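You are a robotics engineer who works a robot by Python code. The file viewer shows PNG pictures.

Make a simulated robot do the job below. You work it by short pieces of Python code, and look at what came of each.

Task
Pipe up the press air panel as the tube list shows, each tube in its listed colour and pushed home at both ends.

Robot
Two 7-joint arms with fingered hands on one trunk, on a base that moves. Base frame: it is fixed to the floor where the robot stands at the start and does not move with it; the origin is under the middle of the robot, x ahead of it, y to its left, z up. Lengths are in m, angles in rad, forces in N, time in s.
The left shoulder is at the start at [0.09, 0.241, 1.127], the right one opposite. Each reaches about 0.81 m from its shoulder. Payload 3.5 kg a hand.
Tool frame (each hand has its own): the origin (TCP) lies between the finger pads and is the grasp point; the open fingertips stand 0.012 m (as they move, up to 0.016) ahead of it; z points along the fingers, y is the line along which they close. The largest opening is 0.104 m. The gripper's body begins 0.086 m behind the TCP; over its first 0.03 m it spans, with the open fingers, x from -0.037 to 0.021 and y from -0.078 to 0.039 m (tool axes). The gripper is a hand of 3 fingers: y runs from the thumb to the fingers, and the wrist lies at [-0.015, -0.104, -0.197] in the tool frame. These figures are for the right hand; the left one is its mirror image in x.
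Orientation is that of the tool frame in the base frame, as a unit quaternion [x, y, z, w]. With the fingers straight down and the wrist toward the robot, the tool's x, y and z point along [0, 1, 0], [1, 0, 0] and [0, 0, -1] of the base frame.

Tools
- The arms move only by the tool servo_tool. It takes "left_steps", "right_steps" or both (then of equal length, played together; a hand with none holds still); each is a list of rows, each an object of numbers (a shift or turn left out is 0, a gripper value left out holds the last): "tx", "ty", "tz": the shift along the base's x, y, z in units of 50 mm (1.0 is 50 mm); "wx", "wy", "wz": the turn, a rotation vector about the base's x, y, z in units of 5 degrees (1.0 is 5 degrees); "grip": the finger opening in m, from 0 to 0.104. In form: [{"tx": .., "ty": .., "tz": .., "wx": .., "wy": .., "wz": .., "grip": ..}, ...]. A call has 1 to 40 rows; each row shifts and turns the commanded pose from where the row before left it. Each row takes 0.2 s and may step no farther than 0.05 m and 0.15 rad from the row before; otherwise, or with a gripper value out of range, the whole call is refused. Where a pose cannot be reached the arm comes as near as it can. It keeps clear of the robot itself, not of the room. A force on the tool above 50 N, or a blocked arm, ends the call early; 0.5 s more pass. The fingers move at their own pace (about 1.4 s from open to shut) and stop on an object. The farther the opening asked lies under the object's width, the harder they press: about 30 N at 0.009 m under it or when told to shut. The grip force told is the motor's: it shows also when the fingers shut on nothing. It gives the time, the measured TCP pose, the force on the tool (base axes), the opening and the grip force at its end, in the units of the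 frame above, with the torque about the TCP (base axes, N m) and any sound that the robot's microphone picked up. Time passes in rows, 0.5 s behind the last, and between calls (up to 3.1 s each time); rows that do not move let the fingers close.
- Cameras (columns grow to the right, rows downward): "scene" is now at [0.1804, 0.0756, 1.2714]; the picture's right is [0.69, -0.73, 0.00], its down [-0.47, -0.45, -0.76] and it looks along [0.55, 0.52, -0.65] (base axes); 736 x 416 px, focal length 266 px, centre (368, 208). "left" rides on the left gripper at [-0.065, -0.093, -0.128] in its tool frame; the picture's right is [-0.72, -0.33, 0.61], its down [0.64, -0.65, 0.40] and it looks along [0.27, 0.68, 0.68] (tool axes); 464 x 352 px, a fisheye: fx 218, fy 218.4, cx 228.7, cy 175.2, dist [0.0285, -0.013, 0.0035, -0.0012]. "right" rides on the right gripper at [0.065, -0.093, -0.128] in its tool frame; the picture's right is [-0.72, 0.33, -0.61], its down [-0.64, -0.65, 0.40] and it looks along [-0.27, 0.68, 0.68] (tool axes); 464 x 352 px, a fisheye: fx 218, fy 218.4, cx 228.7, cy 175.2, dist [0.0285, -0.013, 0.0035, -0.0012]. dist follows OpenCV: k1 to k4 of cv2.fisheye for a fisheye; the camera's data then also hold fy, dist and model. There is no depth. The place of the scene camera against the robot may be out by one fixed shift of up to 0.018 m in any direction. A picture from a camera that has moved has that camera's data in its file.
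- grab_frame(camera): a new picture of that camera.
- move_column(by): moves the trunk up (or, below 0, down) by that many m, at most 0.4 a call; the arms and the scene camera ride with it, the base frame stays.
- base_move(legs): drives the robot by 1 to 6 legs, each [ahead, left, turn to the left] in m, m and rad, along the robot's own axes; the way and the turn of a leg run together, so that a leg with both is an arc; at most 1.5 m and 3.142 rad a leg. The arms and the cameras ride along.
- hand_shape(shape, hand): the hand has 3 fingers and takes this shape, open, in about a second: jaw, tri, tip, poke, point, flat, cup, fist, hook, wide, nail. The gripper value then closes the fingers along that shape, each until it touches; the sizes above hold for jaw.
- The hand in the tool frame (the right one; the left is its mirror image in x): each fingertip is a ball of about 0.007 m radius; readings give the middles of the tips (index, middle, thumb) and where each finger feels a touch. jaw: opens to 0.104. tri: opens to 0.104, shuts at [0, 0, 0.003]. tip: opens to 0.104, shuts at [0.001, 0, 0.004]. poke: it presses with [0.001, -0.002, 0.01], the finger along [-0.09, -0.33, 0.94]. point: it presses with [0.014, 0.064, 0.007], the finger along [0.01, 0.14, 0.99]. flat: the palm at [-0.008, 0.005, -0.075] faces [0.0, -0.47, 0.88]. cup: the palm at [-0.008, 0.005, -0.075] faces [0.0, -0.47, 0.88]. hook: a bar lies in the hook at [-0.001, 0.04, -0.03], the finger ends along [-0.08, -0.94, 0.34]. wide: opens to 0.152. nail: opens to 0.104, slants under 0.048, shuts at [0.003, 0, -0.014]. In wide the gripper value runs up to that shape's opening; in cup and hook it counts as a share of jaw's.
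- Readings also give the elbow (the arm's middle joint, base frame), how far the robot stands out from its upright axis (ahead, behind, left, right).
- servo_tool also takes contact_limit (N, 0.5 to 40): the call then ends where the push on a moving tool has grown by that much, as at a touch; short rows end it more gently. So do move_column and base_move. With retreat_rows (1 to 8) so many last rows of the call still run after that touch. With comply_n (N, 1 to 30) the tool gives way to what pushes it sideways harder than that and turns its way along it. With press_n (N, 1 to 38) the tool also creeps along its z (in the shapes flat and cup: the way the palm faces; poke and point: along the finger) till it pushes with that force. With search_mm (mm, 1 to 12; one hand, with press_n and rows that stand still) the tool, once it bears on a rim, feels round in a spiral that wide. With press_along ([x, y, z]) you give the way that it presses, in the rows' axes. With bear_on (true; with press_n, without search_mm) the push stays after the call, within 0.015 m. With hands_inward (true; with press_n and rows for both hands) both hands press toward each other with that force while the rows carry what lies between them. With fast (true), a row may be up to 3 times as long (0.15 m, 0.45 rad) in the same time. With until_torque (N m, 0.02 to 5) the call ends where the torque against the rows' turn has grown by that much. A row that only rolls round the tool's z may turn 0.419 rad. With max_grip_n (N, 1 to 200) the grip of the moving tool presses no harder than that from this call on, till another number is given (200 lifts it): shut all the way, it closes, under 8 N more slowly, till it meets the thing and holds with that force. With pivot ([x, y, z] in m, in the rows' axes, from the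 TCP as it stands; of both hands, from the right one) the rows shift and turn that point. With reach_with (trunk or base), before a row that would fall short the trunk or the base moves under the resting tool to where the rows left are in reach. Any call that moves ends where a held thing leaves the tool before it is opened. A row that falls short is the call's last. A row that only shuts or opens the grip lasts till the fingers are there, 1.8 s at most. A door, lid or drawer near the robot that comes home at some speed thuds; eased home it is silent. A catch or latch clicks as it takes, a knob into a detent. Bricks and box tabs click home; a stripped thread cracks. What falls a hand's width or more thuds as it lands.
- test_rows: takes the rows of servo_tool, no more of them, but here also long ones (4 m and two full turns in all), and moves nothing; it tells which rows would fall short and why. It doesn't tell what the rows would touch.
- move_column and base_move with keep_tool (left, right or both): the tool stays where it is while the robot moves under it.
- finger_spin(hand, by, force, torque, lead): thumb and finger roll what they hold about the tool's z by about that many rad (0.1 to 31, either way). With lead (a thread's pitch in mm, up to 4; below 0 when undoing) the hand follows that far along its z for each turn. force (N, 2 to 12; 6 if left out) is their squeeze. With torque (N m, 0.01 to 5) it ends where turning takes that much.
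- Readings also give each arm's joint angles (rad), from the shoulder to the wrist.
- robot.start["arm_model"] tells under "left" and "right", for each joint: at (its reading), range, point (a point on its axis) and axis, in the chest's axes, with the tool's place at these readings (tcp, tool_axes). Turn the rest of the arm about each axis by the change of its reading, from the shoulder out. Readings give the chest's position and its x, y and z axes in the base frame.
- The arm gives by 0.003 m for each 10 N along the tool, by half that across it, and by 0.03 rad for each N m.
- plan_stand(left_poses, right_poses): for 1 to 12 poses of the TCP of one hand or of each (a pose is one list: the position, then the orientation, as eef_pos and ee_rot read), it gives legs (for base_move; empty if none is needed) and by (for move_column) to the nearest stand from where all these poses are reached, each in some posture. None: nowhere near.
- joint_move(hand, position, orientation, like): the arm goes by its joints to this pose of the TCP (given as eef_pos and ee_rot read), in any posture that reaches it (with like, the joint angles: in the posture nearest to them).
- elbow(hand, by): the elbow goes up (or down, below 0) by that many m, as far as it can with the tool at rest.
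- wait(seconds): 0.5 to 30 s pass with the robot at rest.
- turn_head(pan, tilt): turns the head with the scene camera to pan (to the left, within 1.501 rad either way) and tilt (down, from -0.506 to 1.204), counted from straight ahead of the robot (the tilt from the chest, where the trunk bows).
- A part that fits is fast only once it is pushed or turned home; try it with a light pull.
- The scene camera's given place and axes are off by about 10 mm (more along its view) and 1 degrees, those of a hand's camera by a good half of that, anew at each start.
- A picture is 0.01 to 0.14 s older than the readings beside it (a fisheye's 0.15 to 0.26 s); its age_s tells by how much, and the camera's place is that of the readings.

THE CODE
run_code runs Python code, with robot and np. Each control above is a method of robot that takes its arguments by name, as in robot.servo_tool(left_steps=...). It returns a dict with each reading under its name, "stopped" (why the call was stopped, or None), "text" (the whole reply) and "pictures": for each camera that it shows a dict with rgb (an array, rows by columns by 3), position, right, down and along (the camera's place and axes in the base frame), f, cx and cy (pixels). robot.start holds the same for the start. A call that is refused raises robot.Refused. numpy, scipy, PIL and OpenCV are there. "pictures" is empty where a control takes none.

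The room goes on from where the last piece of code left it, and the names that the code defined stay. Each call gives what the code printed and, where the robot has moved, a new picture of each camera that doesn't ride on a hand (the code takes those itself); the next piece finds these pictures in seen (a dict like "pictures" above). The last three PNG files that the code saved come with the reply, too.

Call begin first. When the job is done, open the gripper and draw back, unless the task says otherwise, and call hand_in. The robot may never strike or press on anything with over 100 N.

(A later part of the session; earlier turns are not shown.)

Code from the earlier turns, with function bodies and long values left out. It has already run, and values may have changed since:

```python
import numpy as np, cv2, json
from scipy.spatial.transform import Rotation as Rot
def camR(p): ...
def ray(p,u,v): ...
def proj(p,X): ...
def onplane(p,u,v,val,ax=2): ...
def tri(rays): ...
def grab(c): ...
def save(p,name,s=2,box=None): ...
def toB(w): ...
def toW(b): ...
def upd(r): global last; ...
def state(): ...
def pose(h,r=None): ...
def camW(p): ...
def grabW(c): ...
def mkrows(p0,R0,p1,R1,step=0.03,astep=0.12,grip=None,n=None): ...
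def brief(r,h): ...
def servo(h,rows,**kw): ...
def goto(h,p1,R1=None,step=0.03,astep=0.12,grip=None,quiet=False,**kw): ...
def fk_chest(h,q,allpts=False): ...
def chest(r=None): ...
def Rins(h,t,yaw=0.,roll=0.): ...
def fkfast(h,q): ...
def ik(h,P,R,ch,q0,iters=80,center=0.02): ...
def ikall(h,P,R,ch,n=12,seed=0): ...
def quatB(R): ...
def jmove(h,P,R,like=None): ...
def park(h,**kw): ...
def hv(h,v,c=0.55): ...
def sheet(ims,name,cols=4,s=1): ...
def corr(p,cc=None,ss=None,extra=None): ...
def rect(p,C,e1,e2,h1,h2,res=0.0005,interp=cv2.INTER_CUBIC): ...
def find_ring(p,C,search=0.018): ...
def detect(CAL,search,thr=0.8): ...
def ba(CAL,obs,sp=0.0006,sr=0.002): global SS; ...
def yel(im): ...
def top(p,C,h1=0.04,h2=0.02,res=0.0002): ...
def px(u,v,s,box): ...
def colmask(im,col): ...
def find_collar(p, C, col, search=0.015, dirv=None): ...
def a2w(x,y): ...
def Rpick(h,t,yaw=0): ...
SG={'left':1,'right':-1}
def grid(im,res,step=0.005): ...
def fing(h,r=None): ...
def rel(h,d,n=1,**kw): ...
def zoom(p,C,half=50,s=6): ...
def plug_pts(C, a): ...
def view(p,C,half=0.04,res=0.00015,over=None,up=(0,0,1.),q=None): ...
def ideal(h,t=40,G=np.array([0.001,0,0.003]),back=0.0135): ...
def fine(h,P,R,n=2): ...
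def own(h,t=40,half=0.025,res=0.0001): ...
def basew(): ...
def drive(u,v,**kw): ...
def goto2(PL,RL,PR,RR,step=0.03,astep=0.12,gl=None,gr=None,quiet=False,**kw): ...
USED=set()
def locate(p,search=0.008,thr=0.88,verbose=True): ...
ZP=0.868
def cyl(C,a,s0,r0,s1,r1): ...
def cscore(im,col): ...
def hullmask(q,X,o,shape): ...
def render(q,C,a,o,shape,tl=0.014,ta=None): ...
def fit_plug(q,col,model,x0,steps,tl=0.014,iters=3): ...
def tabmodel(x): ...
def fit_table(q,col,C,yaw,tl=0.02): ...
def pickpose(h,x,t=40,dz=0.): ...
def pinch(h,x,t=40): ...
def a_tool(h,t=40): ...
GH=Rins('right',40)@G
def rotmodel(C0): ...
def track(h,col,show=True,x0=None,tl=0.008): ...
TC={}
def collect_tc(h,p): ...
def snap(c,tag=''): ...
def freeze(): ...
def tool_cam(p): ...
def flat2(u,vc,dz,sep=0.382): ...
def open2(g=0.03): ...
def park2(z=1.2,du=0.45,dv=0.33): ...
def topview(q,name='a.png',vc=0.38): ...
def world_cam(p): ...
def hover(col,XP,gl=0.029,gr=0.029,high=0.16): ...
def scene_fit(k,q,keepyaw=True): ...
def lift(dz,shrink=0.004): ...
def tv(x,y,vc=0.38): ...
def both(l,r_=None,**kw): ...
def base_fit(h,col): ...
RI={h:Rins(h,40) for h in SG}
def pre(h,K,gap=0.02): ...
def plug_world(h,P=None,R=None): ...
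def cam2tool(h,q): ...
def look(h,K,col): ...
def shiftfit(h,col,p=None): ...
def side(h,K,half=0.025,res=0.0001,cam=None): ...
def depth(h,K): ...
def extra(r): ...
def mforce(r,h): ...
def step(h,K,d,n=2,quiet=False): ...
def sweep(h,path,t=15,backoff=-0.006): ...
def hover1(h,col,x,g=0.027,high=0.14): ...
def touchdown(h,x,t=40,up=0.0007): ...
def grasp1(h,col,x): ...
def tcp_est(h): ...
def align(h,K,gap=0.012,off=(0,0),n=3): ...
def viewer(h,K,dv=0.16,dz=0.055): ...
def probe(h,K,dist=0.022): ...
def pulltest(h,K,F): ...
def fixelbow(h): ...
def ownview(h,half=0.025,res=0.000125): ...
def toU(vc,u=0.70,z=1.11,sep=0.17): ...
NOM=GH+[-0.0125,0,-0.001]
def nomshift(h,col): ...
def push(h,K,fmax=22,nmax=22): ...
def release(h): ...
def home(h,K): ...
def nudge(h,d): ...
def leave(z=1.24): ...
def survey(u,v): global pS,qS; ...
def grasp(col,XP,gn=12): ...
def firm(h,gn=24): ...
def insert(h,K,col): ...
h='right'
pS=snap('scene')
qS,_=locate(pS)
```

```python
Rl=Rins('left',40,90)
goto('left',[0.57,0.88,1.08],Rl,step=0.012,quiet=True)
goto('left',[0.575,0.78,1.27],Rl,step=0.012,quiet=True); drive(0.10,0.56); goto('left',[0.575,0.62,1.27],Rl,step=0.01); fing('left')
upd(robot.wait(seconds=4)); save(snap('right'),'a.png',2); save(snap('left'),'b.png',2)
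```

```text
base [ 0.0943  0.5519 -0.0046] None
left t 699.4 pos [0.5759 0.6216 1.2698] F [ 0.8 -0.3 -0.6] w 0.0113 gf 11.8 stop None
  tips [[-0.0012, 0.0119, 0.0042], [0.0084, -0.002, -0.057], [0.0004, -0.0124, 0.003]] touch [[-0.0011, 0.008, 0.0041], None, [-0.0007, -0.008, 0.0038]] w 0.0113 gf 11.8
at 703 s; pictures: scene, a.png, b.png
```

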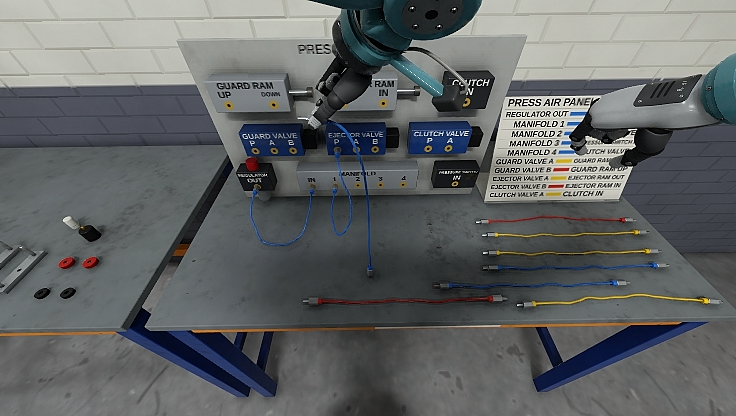

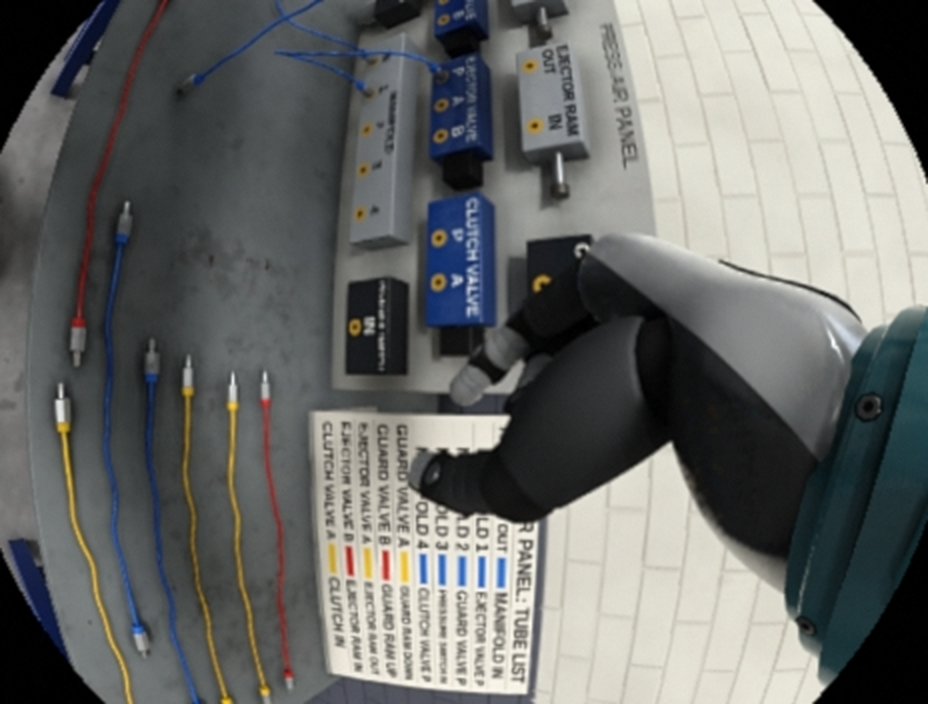

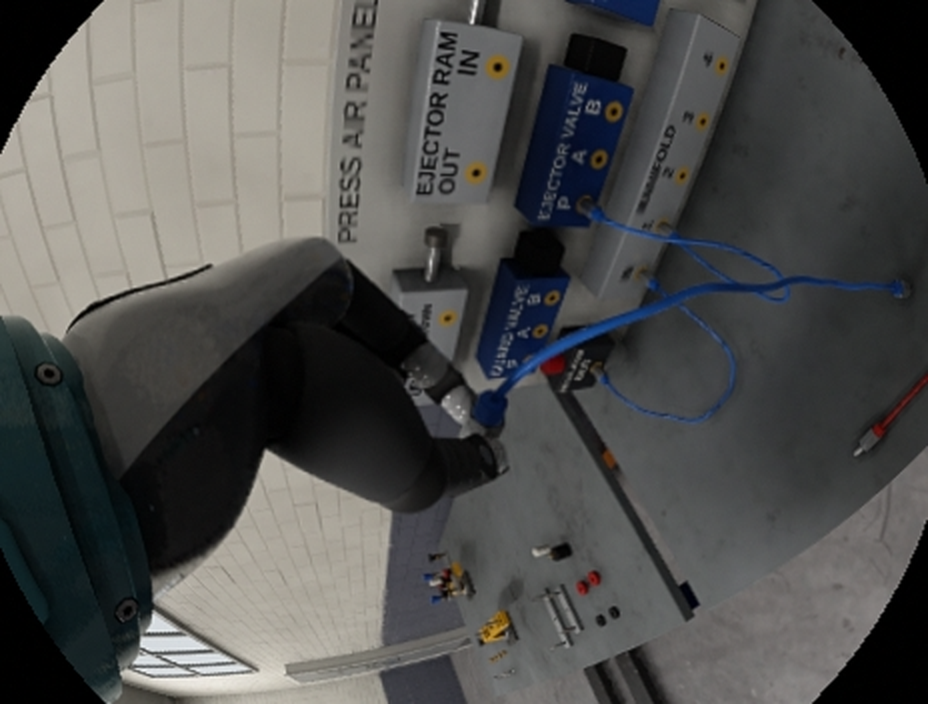

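```python
goto('left',[0.58,0.55,1.27],Rl,step=0.006,quiet=True); upd(robot.wait(seconds=2))
for v,z in[(0.56,1.245),(0.64,1.205),(0.73,1.13),(0.80,1.03),(0.85,0.94),(0.868,0.89)]:
    goto('left',[0.58,v,z],Rl,step=0.008,quiet=True)
goto('left',[0.58,0.872,0.8755],Rl,step=0.004); fing('left')
servo('left',[{'grip':0.028},{},{}]); rel('left',[0,0,0.1],4); park2(); survey(0.08,0.66)
im,X=rect(qS,[0.58,0.66,ZP],[0,-1,0],[-1,0,0],0.26,0.07,0.0003); save(im,'b.png',1)
```

```text
left t 726.0 pos [0.5792 0.8711 0.8749] F [-0.4  0.3 -0.6] w 0.0113 gf 12.3 stop None
  tips [[-0.0012, 0.0119, 0.0042], [0.0084, -0.002, -0.057], [0.0004, -0.0124, 0.003]] touch [[-0.001, 0.0082, 0.0039], None, [-0.0017, -0.0076, 0.0046]] w 0.0113 gf 12.3
left t 729.3 pos [0.5804 0.8704 0.9757] F [0.2 0.2 0.1] w 0.0267 gf 0.0 stop None
base [ 0.0801  0.6631 -0.0046] None
locate scene 15 extra mm/mrad [ 0.3 -0.1  0.1  0.1  0.5 -0.3] mean off [0.  0.3 0.1] rms 0.04
[2.129, 1.419, -1.915, 2.281, 1.173, -1.021, 0.038] [1.751, 1.408, -1.496, 2.257, 1.199, -1.086, -0.014]
at 734 s; pictures: scene, a.png, b.png
```

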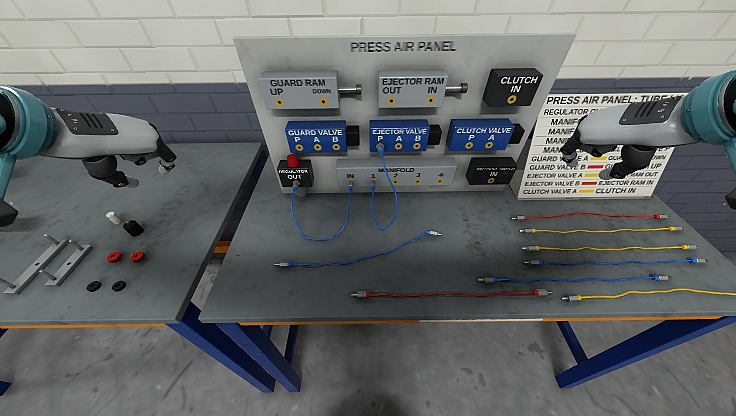

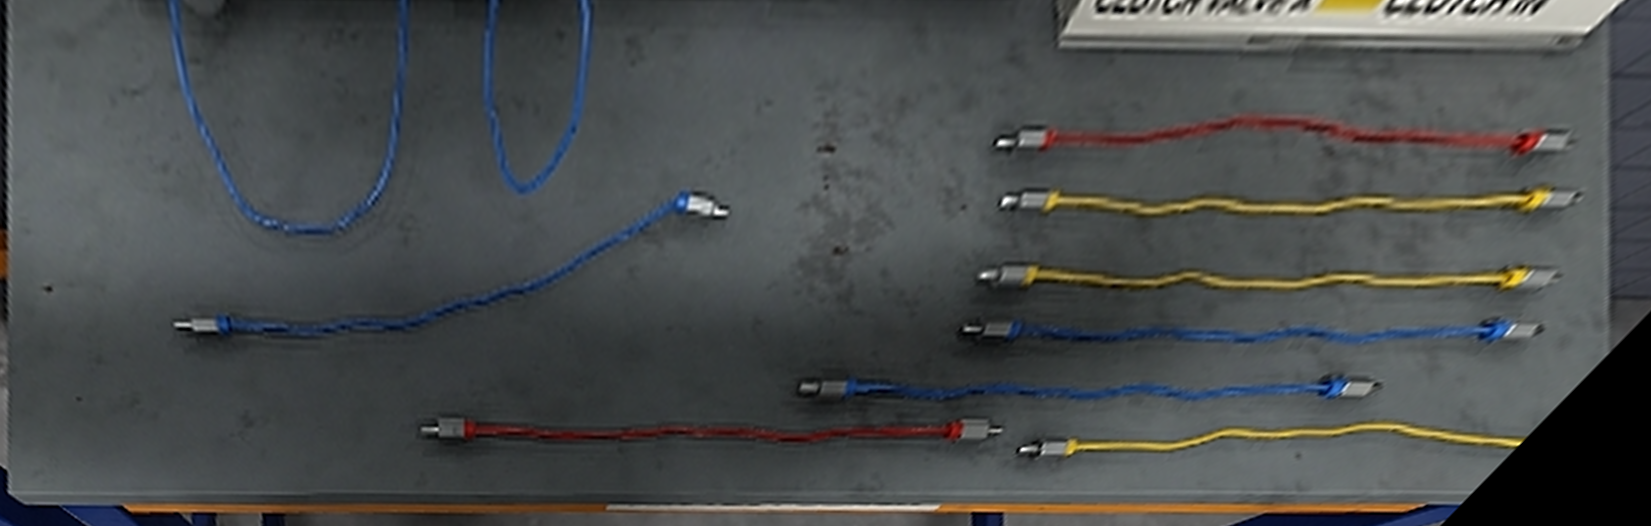

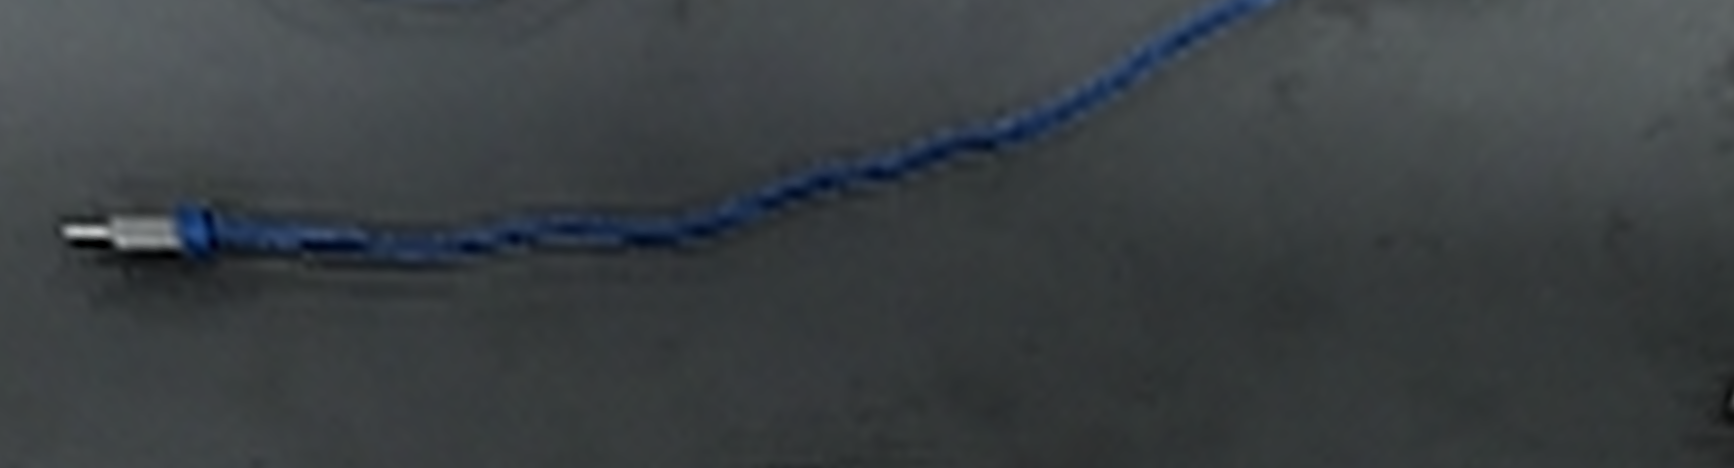

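```python
h='right'; C0=tv(682,203); x,sc=fit_plug(qS,'b',lambda x:(np.array([x[0],x[1],ZP]),np.array([np.cos(-1.74),np.sin(-1.74),0]),np.array([np.cos(x[2]),np.sin(x[2]),0])),[C0[0],C0[1],-1.0],[0.003,0.003,0.1],0.01); print(x,sc)
x[2]=np.radians(-100)
drive(0.12,0.62)
R=Rins(h,10,-90); C,a=tabmodel(x); Ri=R@RI[h].T
# put the camera nearly above the plug, 0.16 up
cam=C+[-0.07,0.0,0.19]; P=cam-Ri@TC[h][:3]; print(P)
goto(h,P+[0,-0.05,0.06],R,quiet=True); goto(h,P,R); state(); p=snap(h); q=world_cam(p)
ims=[view(p,C+0.015*a,0.03,0.0001,over=plug_pts(C,a),q=q,up=(1,0,0))[0],view(p,C+0.015*a,0.03,0.0001,q=q,up=(1,0,0))[0]]
sheet(ims,'a.png',2,1.3); print(q['position']-C)
```

```text
[ 0.6783  0.4949 -0.9539] 0.9592272639274597
base [0.1187 0.6174 0.0034] None
[0.703  0.4099 0.9419]
right t 739.6 pos [0.7023 0.411  0.9421] F [-0.5  0.3  0.5] w 0.0283 gf 0.0 stop None
[-0.0721  0.0014  0.189 ]
at 740 s; pictures: scene, a.png
```

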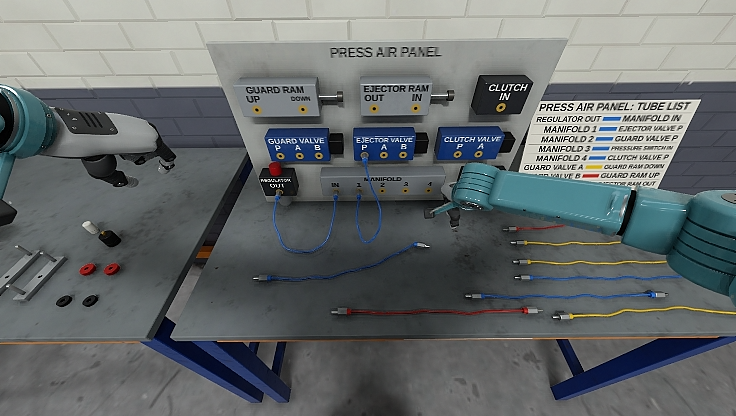

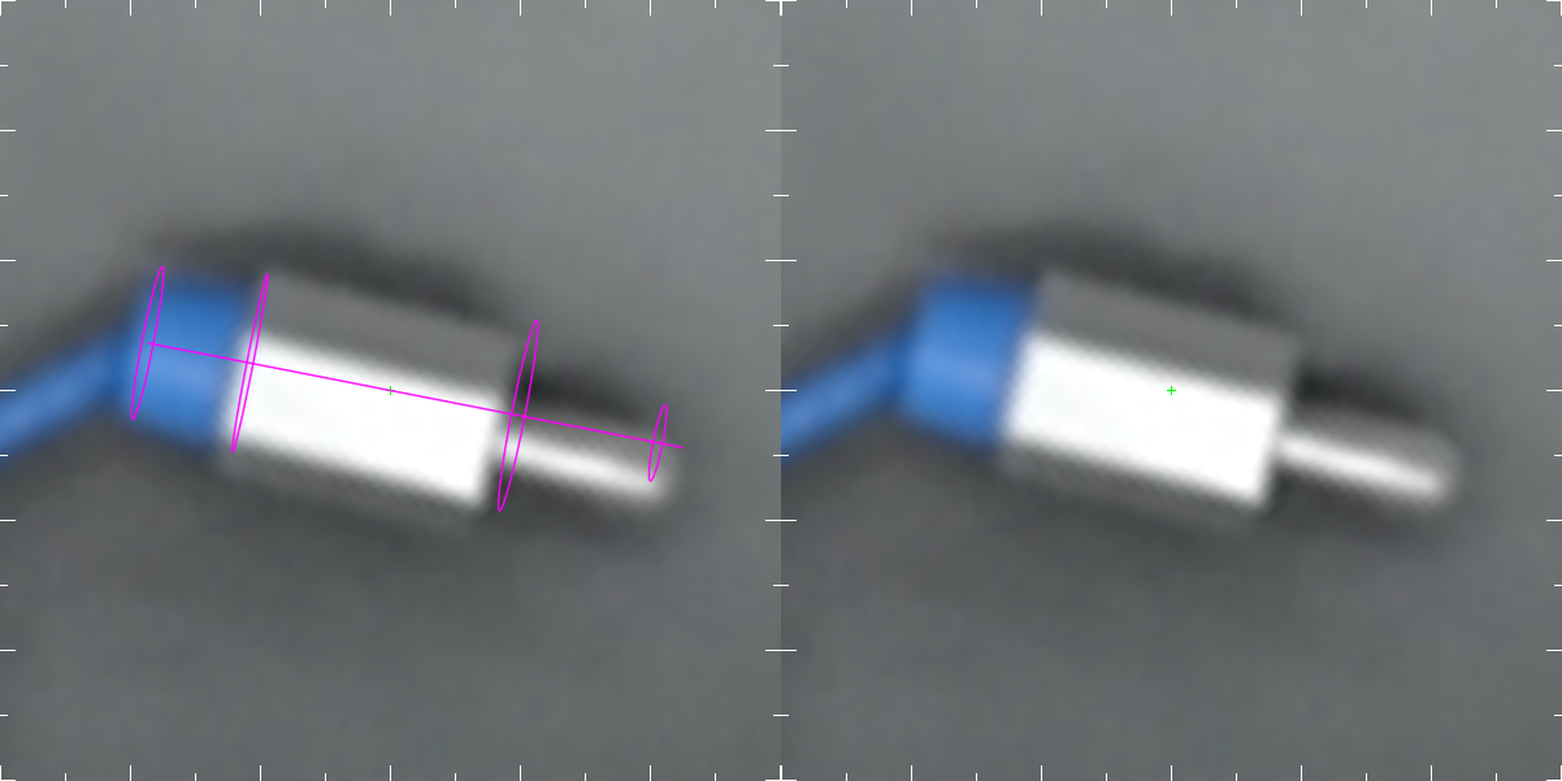

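```python
rel('right',[-0.04,-0.03,0.14],5); park2(); drive(0.12,0.67); state(); qS,_=locate(snap('scene'))
xl,sc=fit_table(qS,'b',tv(225,324),np.pi/2); print(xl,sc); xl[2]=np.pi/2
XP={'left':xl,'right':np.array([0.6778,0.4958,np.radians(-105)])}
def hover(col,XP,gl=0.028,gr=0.028,high=0.16,hoff=(0,0,0),tl=0.008):
    pl,Rl=pickpose('left',XP['left'],dz=high); pr,Rr=pickpose('right',XP['right'],dz=high)
    goto2(pl+hoff,Rl,pr+hoff,Rr,gl=gl,gr=gr,quiet=True)
    r=goto2(*pickpose('left',XP['left'],dz=0.035),*pickpose('right',XP['right'],dz=0.035),step=0.02,quiet=True); state()
    print(r['left_joint angles'],r['right_joint angles']); ims=[]
    for h in SG:
        p=snap(h); q=world_cam(p); yw=XP[h][2]
        x,sc=fit_plug(q,col,lambda x:(np.array([x[0],x[1],ZP]),np.array([np.cos(yw),np.sin(yw),0]),np.array([np.cos(x[2]),np.sin(x[2]),0])),XP[h],[0.002,0.002,0.2],tl)
        d=(x[:2]-XP[h][:2]); print(h,'hand-cam shift',(d*1000).round(1),'tube dyaw',round(np.degrees(x[2]-XP[h][2]),1),round(sc,3))
        if sc>0.9 and np.abs(d).max()<0.004: XP[h][:2]+=0.5*d
        C,a=tabmodel(XP[h]); ims.append(view(p,C+0.015*a,0.025,0.000125,over=plug_pts(C,a),q=q)[0])
    return ims
ims=hover('b',XP,hoff=(-0.04,0,0)); grasp('b',XP)
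ims+=[ownview(h) for h in SG]; sheet(ims,'a.png',4)
```

```text
right t 741.7 pos [0.6608 0.3786 1.0836] F [-0.5  0.4  0.3] w 0.0283 gf 0.1 stop None
base [0.1236 0.6675 0.0014] None
locate scene 15 extra mm/mrad [ 0.4 -0.3  0.4  0.1  1.  -0.1] mean off [0.  0.3 0.1] rms 0.03
[0.5799 0.861  1.5375] 0.9256187081336975
[1.361, 0.325, -2.126, 1.677, 0.527, -1.644, 1.48] [1.164, 0.066, -1.705, 0.909, 0.442, -1.569, 1.131]
left hand-cam shift [ 0.8 -0. ] tube dyaw -4.2 0.982
right hand-cam shift [-0.  -1.8] tube dyaw 49.6 0.99
left touch z 0.8708 True xy err [0.3 0.7]
right touch z 0.8716 True xy err [-1.5  0.3]
z [0.8729, 0.8717]
left t 762.2 pos [0.5798 0.871  0.873 ] F [0.  0.3 0.2] w 0.0115 gf 11.9 stop None
  tips [[-0.0016, 0.0117, 0.0036], [0.0092, -0.0038, -0.058], [-0.0001, -0.0129, 0.0024]] touch [[-0.0004, 0.0085, 0.0042], None, [-0.0011, -0.0079, 0.0041]] w 0.0115 gf 11.9
right t 762.2 pos [0.6736 0.4846 0.8726] F [-0.3 -1.3  1.9] w 0.0108 gf 11.9 stop None
  tips [[0.0017, 0.0111, 0.0044], [-0.0098, -0.0027, -0.0582], [-0.0005, -0.0135, 0.0031]] touch [[0.0028, 0.0077, 0.0052], None, [0.001, -0.009, 0.0036]] w 0.0108 gf 11.9
left base collar rel pinch [-11.7   0.2  -0.8] tube yaw -5.4 sc 0.975
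right base collar rel pinch [-12.6   0.4  -0.6] tube yaw 0.4 sc 0.731
at 763 s; pictures: scene, a.png
```

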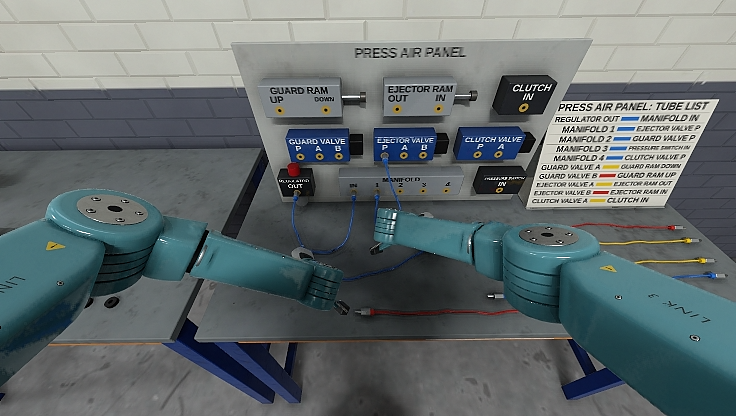

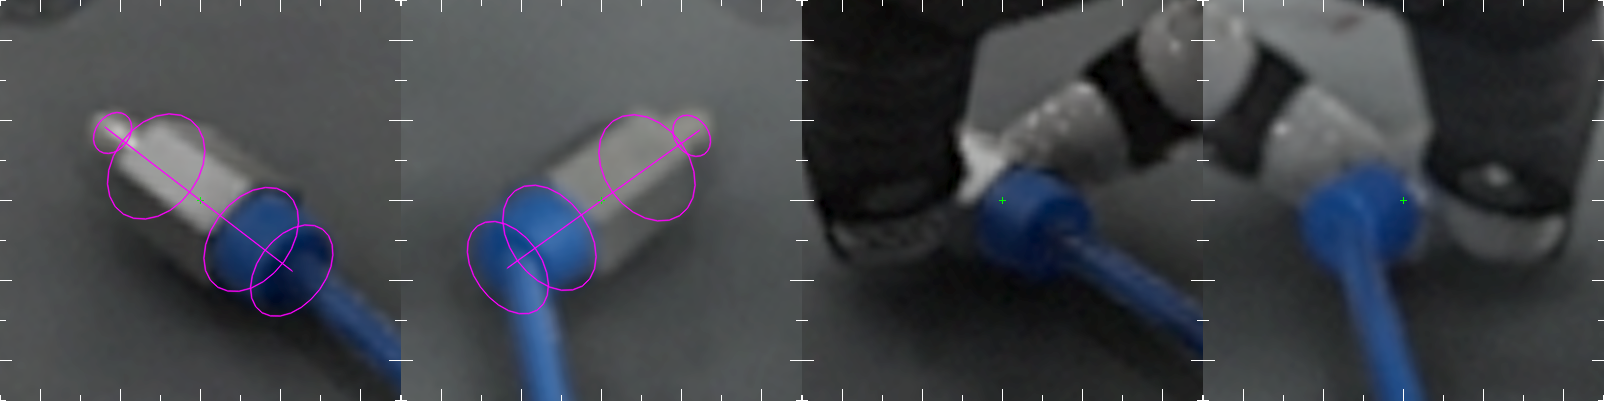

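```python
def colshift(h,col):
    p=snap(h); q=tool_cam(p); d=NOM-q['position']; d/=np.linalg.norm(d)
    e1=np.cross(d,[0,0,1.]);e1/=np.linalg.norm(e1);e2=np.cross(d,e1)
    m=lambda x:(NOM+x[0]*e1+x[1]*e2,np.array([1.,0,0]),np.array([np.cos(x[2]),np.sin(x[2]),0]))
    x,sc=fit_plug(q,col,m,[0,0,0],[0.002,0.002,0.2],0.003,iters=2); return x[:2]*1000,sc
def push(h,K,col,fmax=22,nmax=22):
    F=np.zeros(3); snapd=False; log=[]; firmed=False; s0,_=colshift(h,col)
    for i in range(nmax):
        lat=np.clip(0.00025*np.sign(F[1:])*np.maximum(np.abs(F[1:])-1.5,0),-0.001,0.001); lat[1]=min(lat[1],0)
        r,F=step(h,K,[0.0015,lat[0],lat[1]],quiet=True); s,sc=colshift(h,col); s=s-s0
        log.append('%.1f:%s(%.1f,%.1f)%s'%(depth(h,K)*1000,F.round(0).astype(int).tolist(),s[0],s[1],(' '+r['heard']) if r.get('heard') else ''))
        if r['stopped']: print('STOP',r['stopped']); break
        if 'snap' in (r.get('heard') or ''): snapd=True
        if snapd and F[0]<-9: break
        if not snapd and np.linalg.norm(s)>(3.0 if not firmed else 4.5): print('PLUG MOVING IN PINCH'); break
        if not firmed and F[0]<-5 and depth(h,K)>0.007: firm(h,22); firmed=True
        if F[0]<-fmax or depth(h,K)>0.021: break
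    print('push',' | '.join(log),'snap' if snapd else 'NO SNAP'); return snapd,F
def home(h,K,col):
    ok,F=push(h,K,col); fing(h)
    if ok:
        ok=pulltest(h,K,F)
        if ok: release(h); USED.add(K); fixelbow(h)
    return ok
def insert(h,K,col):
    s0,_=colshift(h,col); d=probe(h,K); s,sc=colshift(h,col); print('collar',s0.round(1),'->',s.round(1),round(sc,2)); ims=side(h,K)[:1]; ok=False
    if d>0.003 and np.linalg.norm(s-s0)<2.2:
        ok=home(h,K,col); state(); ims+=side(h,K)[:1]+[side(h,K,cam=h)[0] if ok else ownview(h,0.025,0.0001)]
    else: ims+=side(h,K)[1:]+[ownview(h,0.025,0.0001)]
    sheet(ims,'a.png',3,1.2); return ok
lift(0.04,0.008)
goto2(*flat2(0.58,0.675,0.12,0.365),step=0.012,quiet=True)
toU(0.67,sep=0.2)
goto2([0.64,0.76,1.13],RI['left'],[0.64,0.54,1.11],RI['right'],quiet=True); drive(0.19,0.70)
goto2([0.745,0.765,1.06],Rins('left',48,5),pre('right','M2',0.035)+[0,-0.04,0.06],RI['right'],step=0.015,quiet=True)
goto2([0.752,0.765,1.005],Rins('left',52,8),pre('right','M2',0.02)+[0,-0.035,0.005],RI['right'],step=0.012,quiet=True)
align('right','M2')
for h in SG: fing(h); print(colshift(h,'b'))
ok=insert('right','M2','b')
```

```text
tips [[-0.0016, 0.0117, 0.0036], [0.0091, -0.0012, -0.0591], [-0.0001, -0.0129, 0.0024]] touch [[-0.0004, 0.0086, 0.0043], None, [-0.0007, -0.0085, 0.0038]] w 0.0115 gf 11.7
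  tips [[0.0016, 0.011, 0.004], [-0.0097, -0.0022, -0.0586], [0.0025, -0.0137, 0.0028]] touch [[0.002, 0.0065, 0.0039], None, [0.0037, -0.0096, 0.005]] w 0.0109 gf 12.5
base [ 0.1879  0.7031 -0.0056] None
align errs [[1.3, -1.0, -0.1], [-1.4, 0.7, 0.2], [-0.9, 0.8, -0.2]] final [-0.1 -0.6 -0.5] 
  tips [[0.0005, 0.0125, 0.0038], [0.0091, -0.002, -0.0579], [0.0004, -0.0131, 0.0017]] touch [[-0.0018, 0.0077, 0.0058], None, [-0.001, -0.0074, 0.0037]] w 0.0119 gf 5.2
(array([-0.3168,  0.9571]), np.float64(0.9573967456817627))
  tips [[0.0016, 0.011, 0.004], [-0.0097, -0.0022, -0.0586], [0.0015, -0.0141, 0.0035]] touch [[0.0021, 0.0077, 0.0042], None, [0.0007, -0.0081, 0.0042]] w 0.0104 gf 11.4
(array([-0.9495, -0.4036]), np.float64(0.9625576734542847))
right t 784.6 pos [0.7868 0.5812 0.9505] F [ 0.   0.6 -0.6] w 0.0096 gf 11.8 stop stopped in row 12 (right hand): the force on the tool changed by as much as was asked; the commanded pose now lies on the row's line, as far along as the tool got
probe depth 6.9 lat [0.7 1.8] 
collar [-0.9 -0.4] -> [-0.4 -0. ] 0.95
view from left dist 0.343 dir [ 0.61 -0.75 -0.27]
firm 22.0 
push 6.2:[-2, 1, 0](-0.1,-0.1) | 7.5:[-4, 1, 0](-0.3,-0.0) | 9.3:[-4, 2, 0](-0.2,0.1) | 10.5:[-4, 1, -1](-0.5,0.1) | 10.8:[-6, 2, 0](-0.8,0.2) | 12.8:[-7, 0, 0](-1.0,0.7) | 13.3:[-8, 1, 0](-1.1,0.7) | 14.0:[-10, 0, 0](-1.6,0.9) | 14.5:[-11, 0, 1](-1.7,1.2) | 17.3:[-10, 1, 1](-1.7,1.2) snap snap
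  tips [[0.0023, 0.0103, 0.0037], [-0.0097, -0.0022, -0.0586], [0.0032, -0.0135, 0.0026]] touch [[0.0037, 0.0067, 0.0047], None, [0.0027, -0.0082, 0.0039]] w 0.009 gf 21.8
pull 18.5:-2.6 | 18.2:-1.0 | 17.1:1.1 | 16.7:4.8 holds
view from left dist 0.343 dir [ 0.61 -0.75 -0.27]
view from right dist 0.255 dir [ 0.76  0.37 -0.53]
at 802 s; pictures: scene, a.png
```

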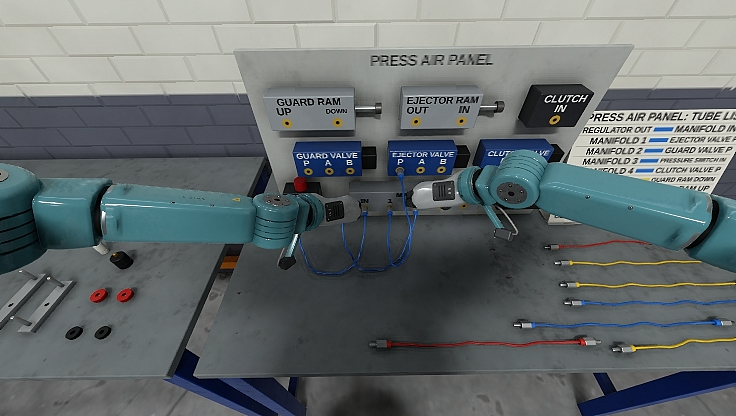

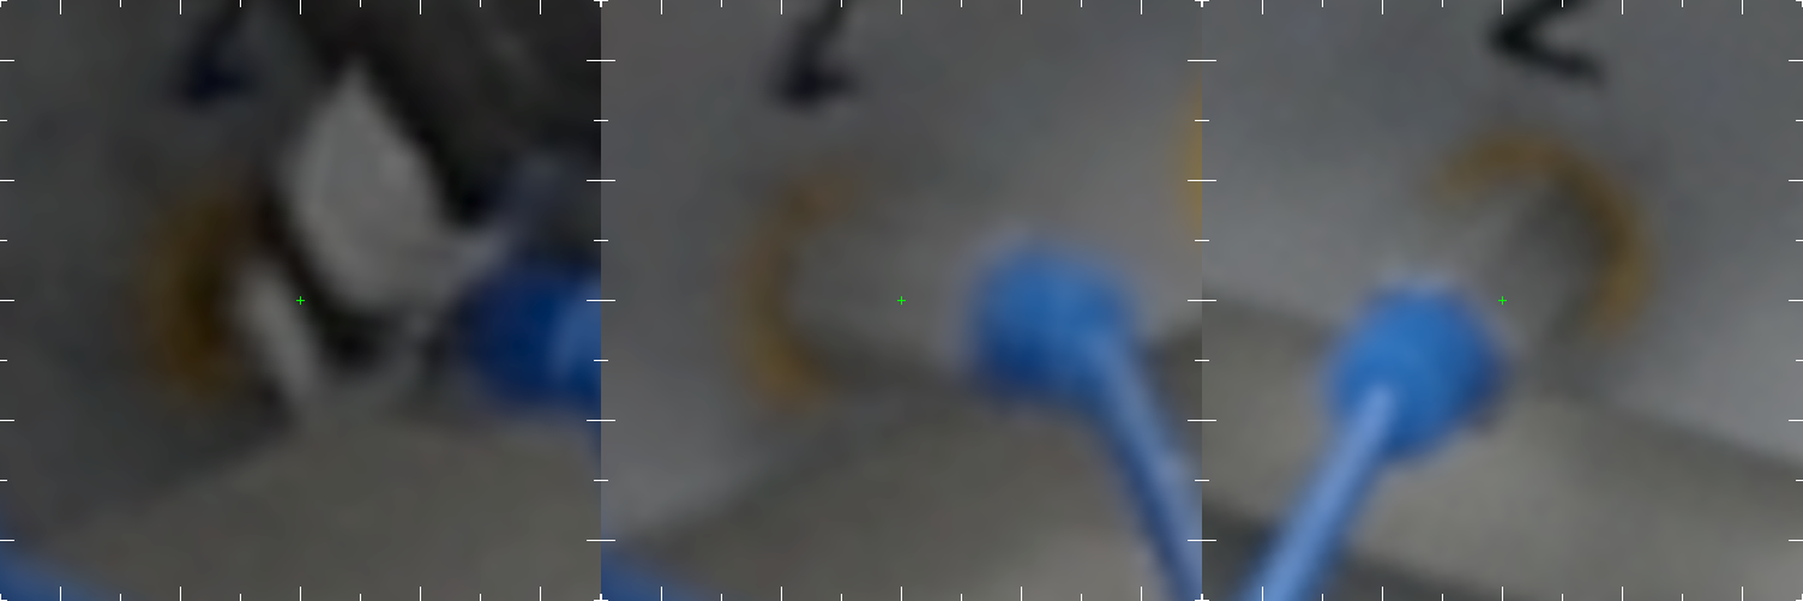

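```python
goto('right',[0.70,0.545,1.05],RI['right'],step=0.02,quiet=True); goto('right',[0.70,0.56,1.17],RI['right'],quiet=True)
goto('right',*viewer('right','GV_P',0.165,0.065),quiet=True)
goto('left',pre('left','GV_P',0.035),RI['left'],step=0.012,quiet=True); align('left','GV_P'); fing('left'); print(colshift('left','b'))
sheet(side('left','GV_P')[:1]+[ownview('left',0.025,0.0001)],'a.png',2,1.5)
```

```text
align errs [[0.2, -0.5, 0.7], [-0.2, 0.4, 0.3], [-0.3, 0.5, 0.2]] final [-0.8 -0.8 -0.4] 
  tips [[0.0005, 0.013, 0.0043], [0.0091, -0.002, -0.0579], [0.0002, -0.0136, 0.0024]] touch [[-0.0008, 0.0081, 0.0048], None, [-0.0013, -0.0069, 0.0049]] w 0.0095 gf 5.7
(array([-0.0617,  2.4961]), np.float64(0.9757518768310547))
view from right dist 0.331 dir [ 0.63  0.72 -0.28]
at 811 s; pictures: scene, a.png
```

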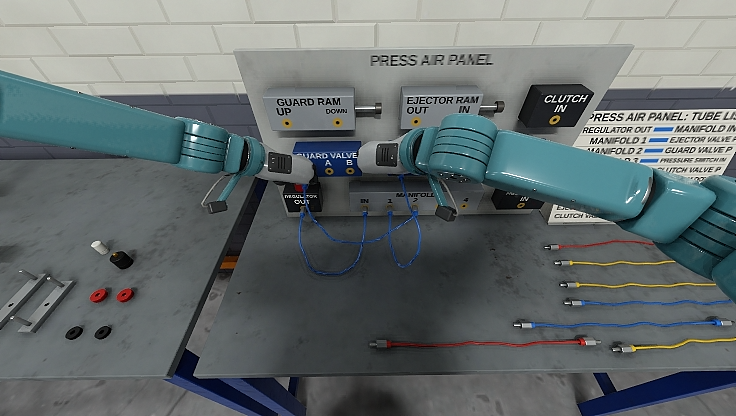

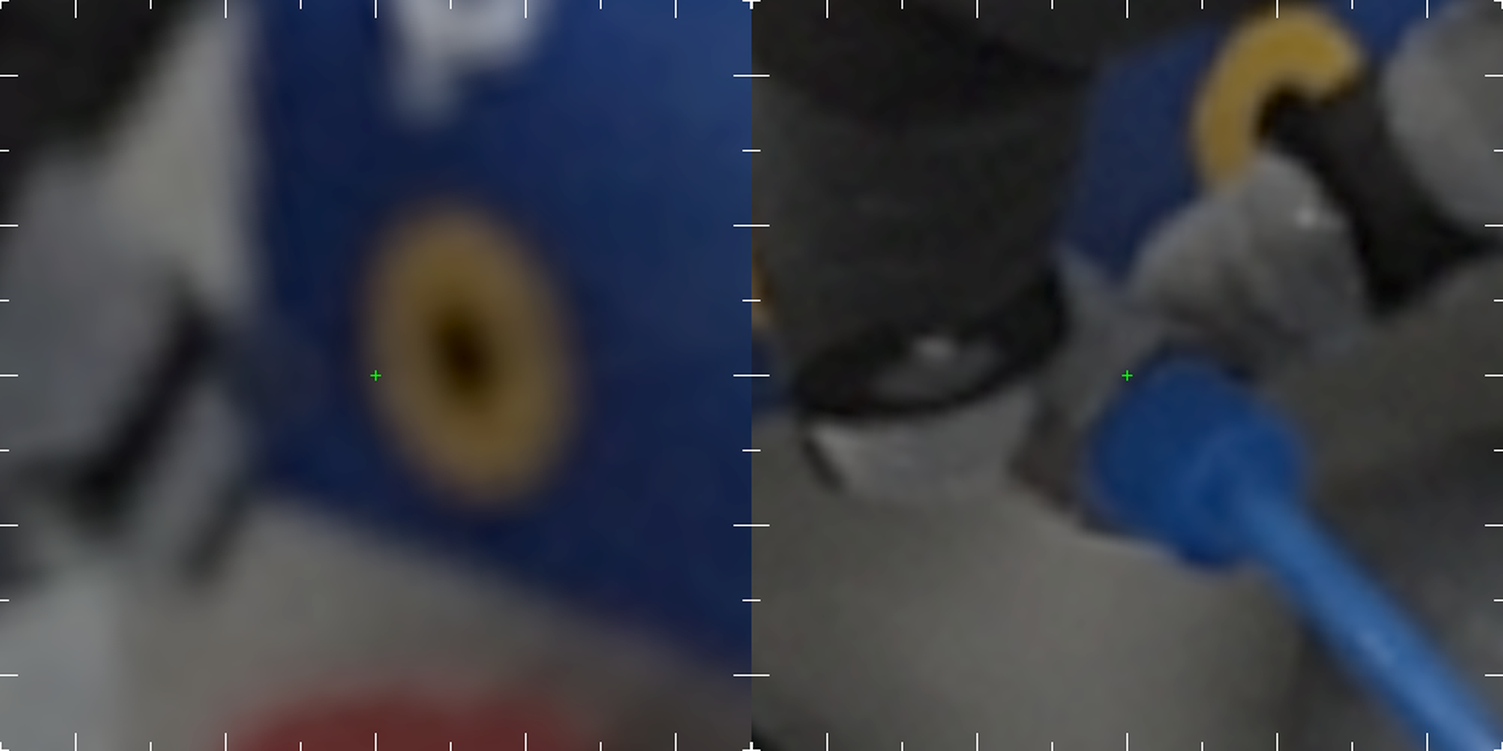

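```python
def turn(h,pitch=0,yaw=0,d=(0,0,0),n=2):
    # pitch>0 lifts the nose, about the pinch point
    P,R=pose(h); w=np.array([0,-np.radians(pitch),np.radians(yaw)]); g=R@RI[h].T@GH
    dp=toB(np.array(d)+g-Rot.from_rotvec(w).apply(g))/n/0.05; dw=toB(w)/n/np.radians(5)
    return servo(h,[dict(zip(['tx','ty','tz','wx','wy','wz'],map(float,np.r_[dp,dw])))]*n+[{}])
firm('left',18); print(colshift('left','b'))
turn('left',-7,0,(0,0,0.0012)); fing('left'); print(colshift('left','b'))
sheet(side('left','GV_P')[:1]+[ownview('left',0.025,0.0001)],'a.png',2,1.5)
```

```text
firm 7.5 
(array([0.2341, 2.9214]), np.float64(0.9707143902778625))
  tips [[-0.001, 0.0113, 0.0051], [0.0091, -0.002, -0.0579], [-0.0011, -0.0122, 0.0033]] touch [[-0.0023, 0.0078, 0.0063], None, [-0.0018, -0.0072, 0.0046]] w 0.0075 gf 8.0
(array([0.286 , 3.3664]), np.float64(0.9754851460456848))
view from right dist 0.331 dir [ 0.63  0.72 -0.28]
at 813 s; pictures: scene, a.png
```

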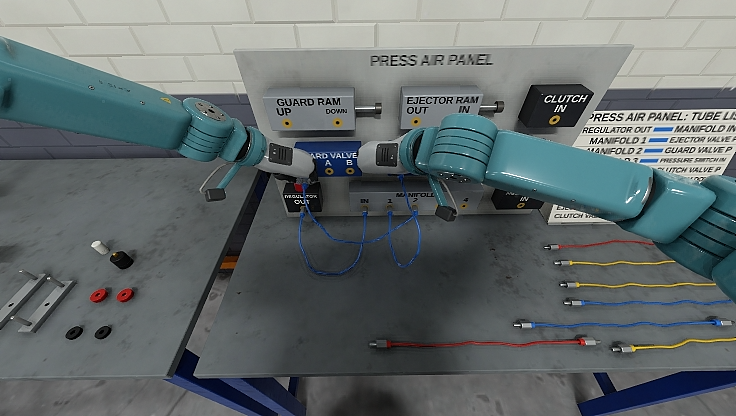

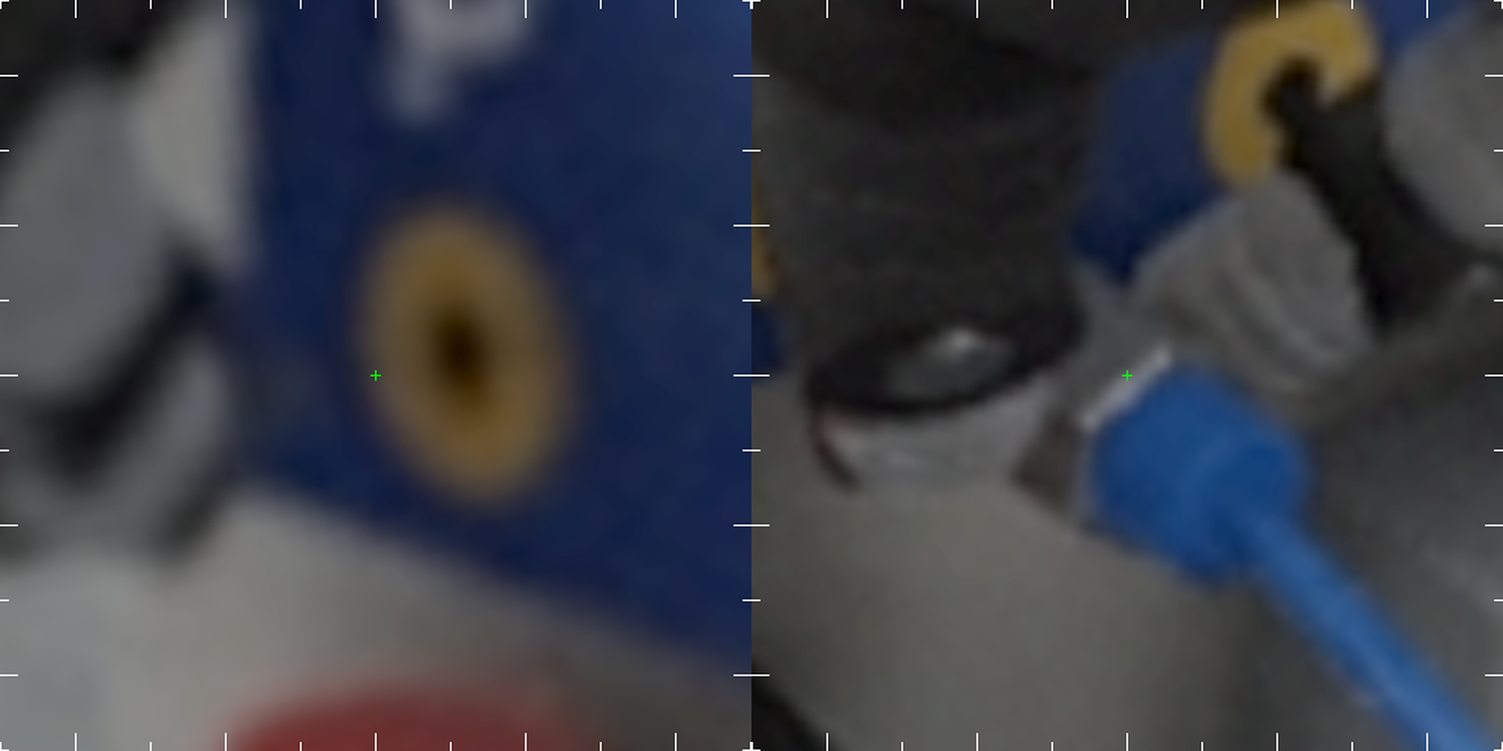

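```python
ok=insert('left','GV_P','b')
```

```text
left t 815.6 pos [0.7869 0.8377 1.0697] F [0.2 0.2 0. ] w 0.0 gf 7.9 stop stopped in row 12 (left hand): the held thing left the tool; the commanded pose is now the measured one
probe depth 7.0 lat [-0.8  1.4] thud
collar [0.3 3.4] -> [-11.   -6.9] 0.26
view from right dist 0.331 dir [ 0.63  0.72 -0.28]
view from right dist 0.331 dir [ 0.63  0.72 -0.28]
at 816 s; pictures: scene, a.png
```

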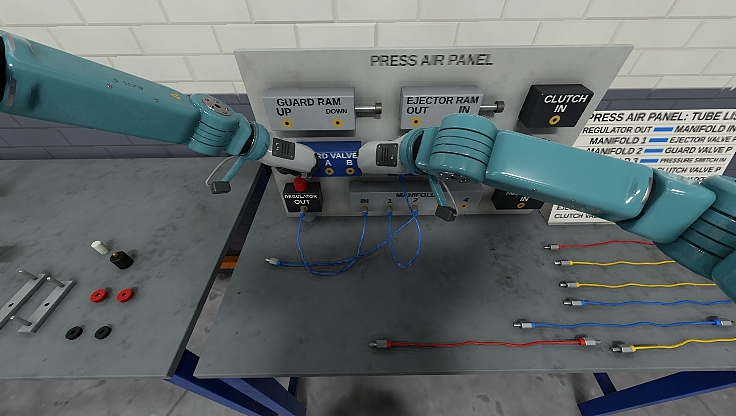

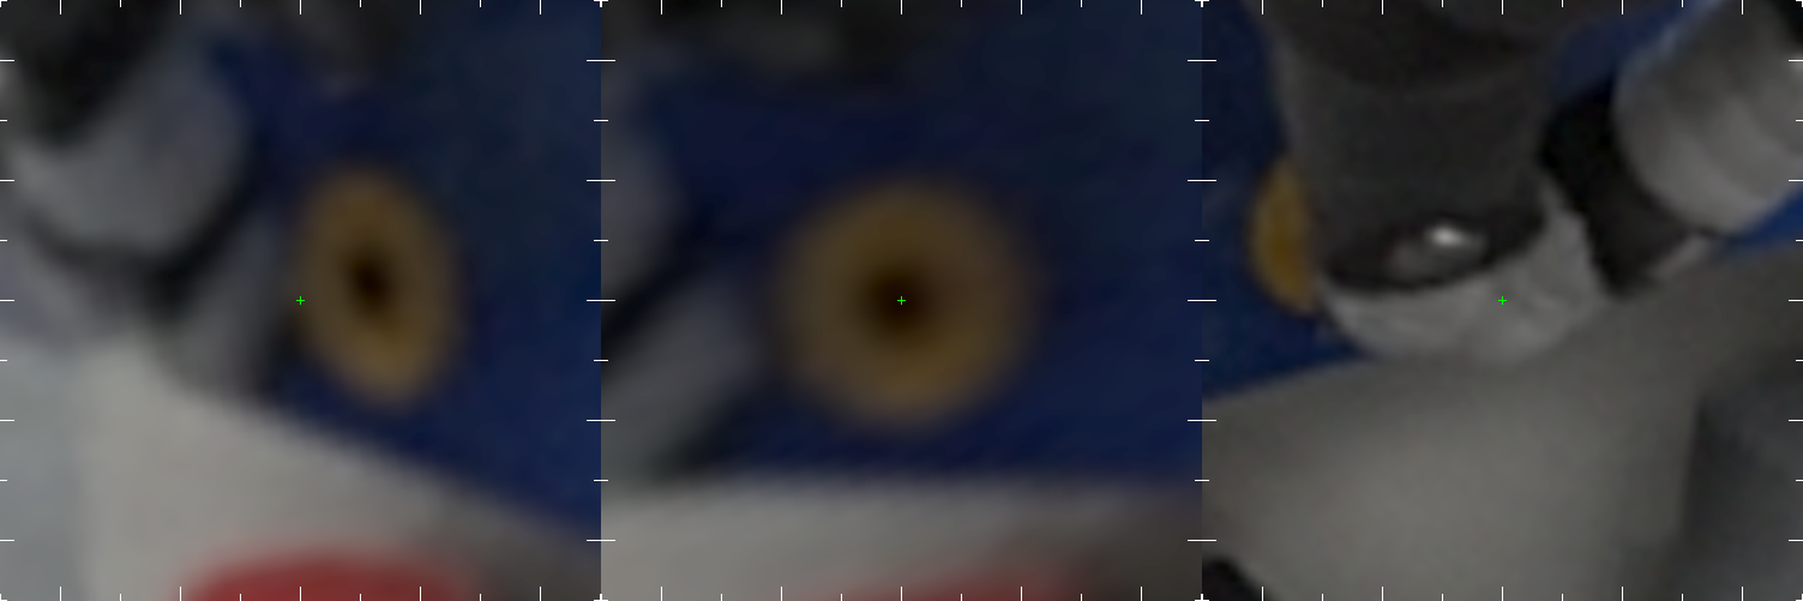

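```python
rel('left',[-0.04,0,0.04],4); servo('left',[{'grip':0.028}],max_grip_n=16); servo('right',[{'grip':0.028}],max_grip_n=16)
leave(1.2)
for h in SG: fixelbow(h)
survey(0.17,0.78)
im,X=rect(qS,[0.68,0.78,ZP],[0,-1,0],[-1,0,0],0.26,0.12,0.0003); save(grid(im,0.0003,0.01),'b.png',1)
```

```text
left t 818.2 pos [0.7464 0.8381 1.1109] F [ 0.   0.3 -0.2] w 0.0 gf 18.2 stop None
base [0.1671 0.7772 0.0014] None
locate scene 14 extra mm/mrad [ 0.2  0.1 -0.2 -0.2  0.  -0.3] mean off [0.  0.1 0.1] rms 0.03
[0.789, 1.274, -0.34, 2.295, -1.963, 1.374, 3.014] [1.648, 1.421, -1.321, 2.299, 1.216, -1.145, -0.007]
at 827 s; pictures: scene, a.png, b.png
```

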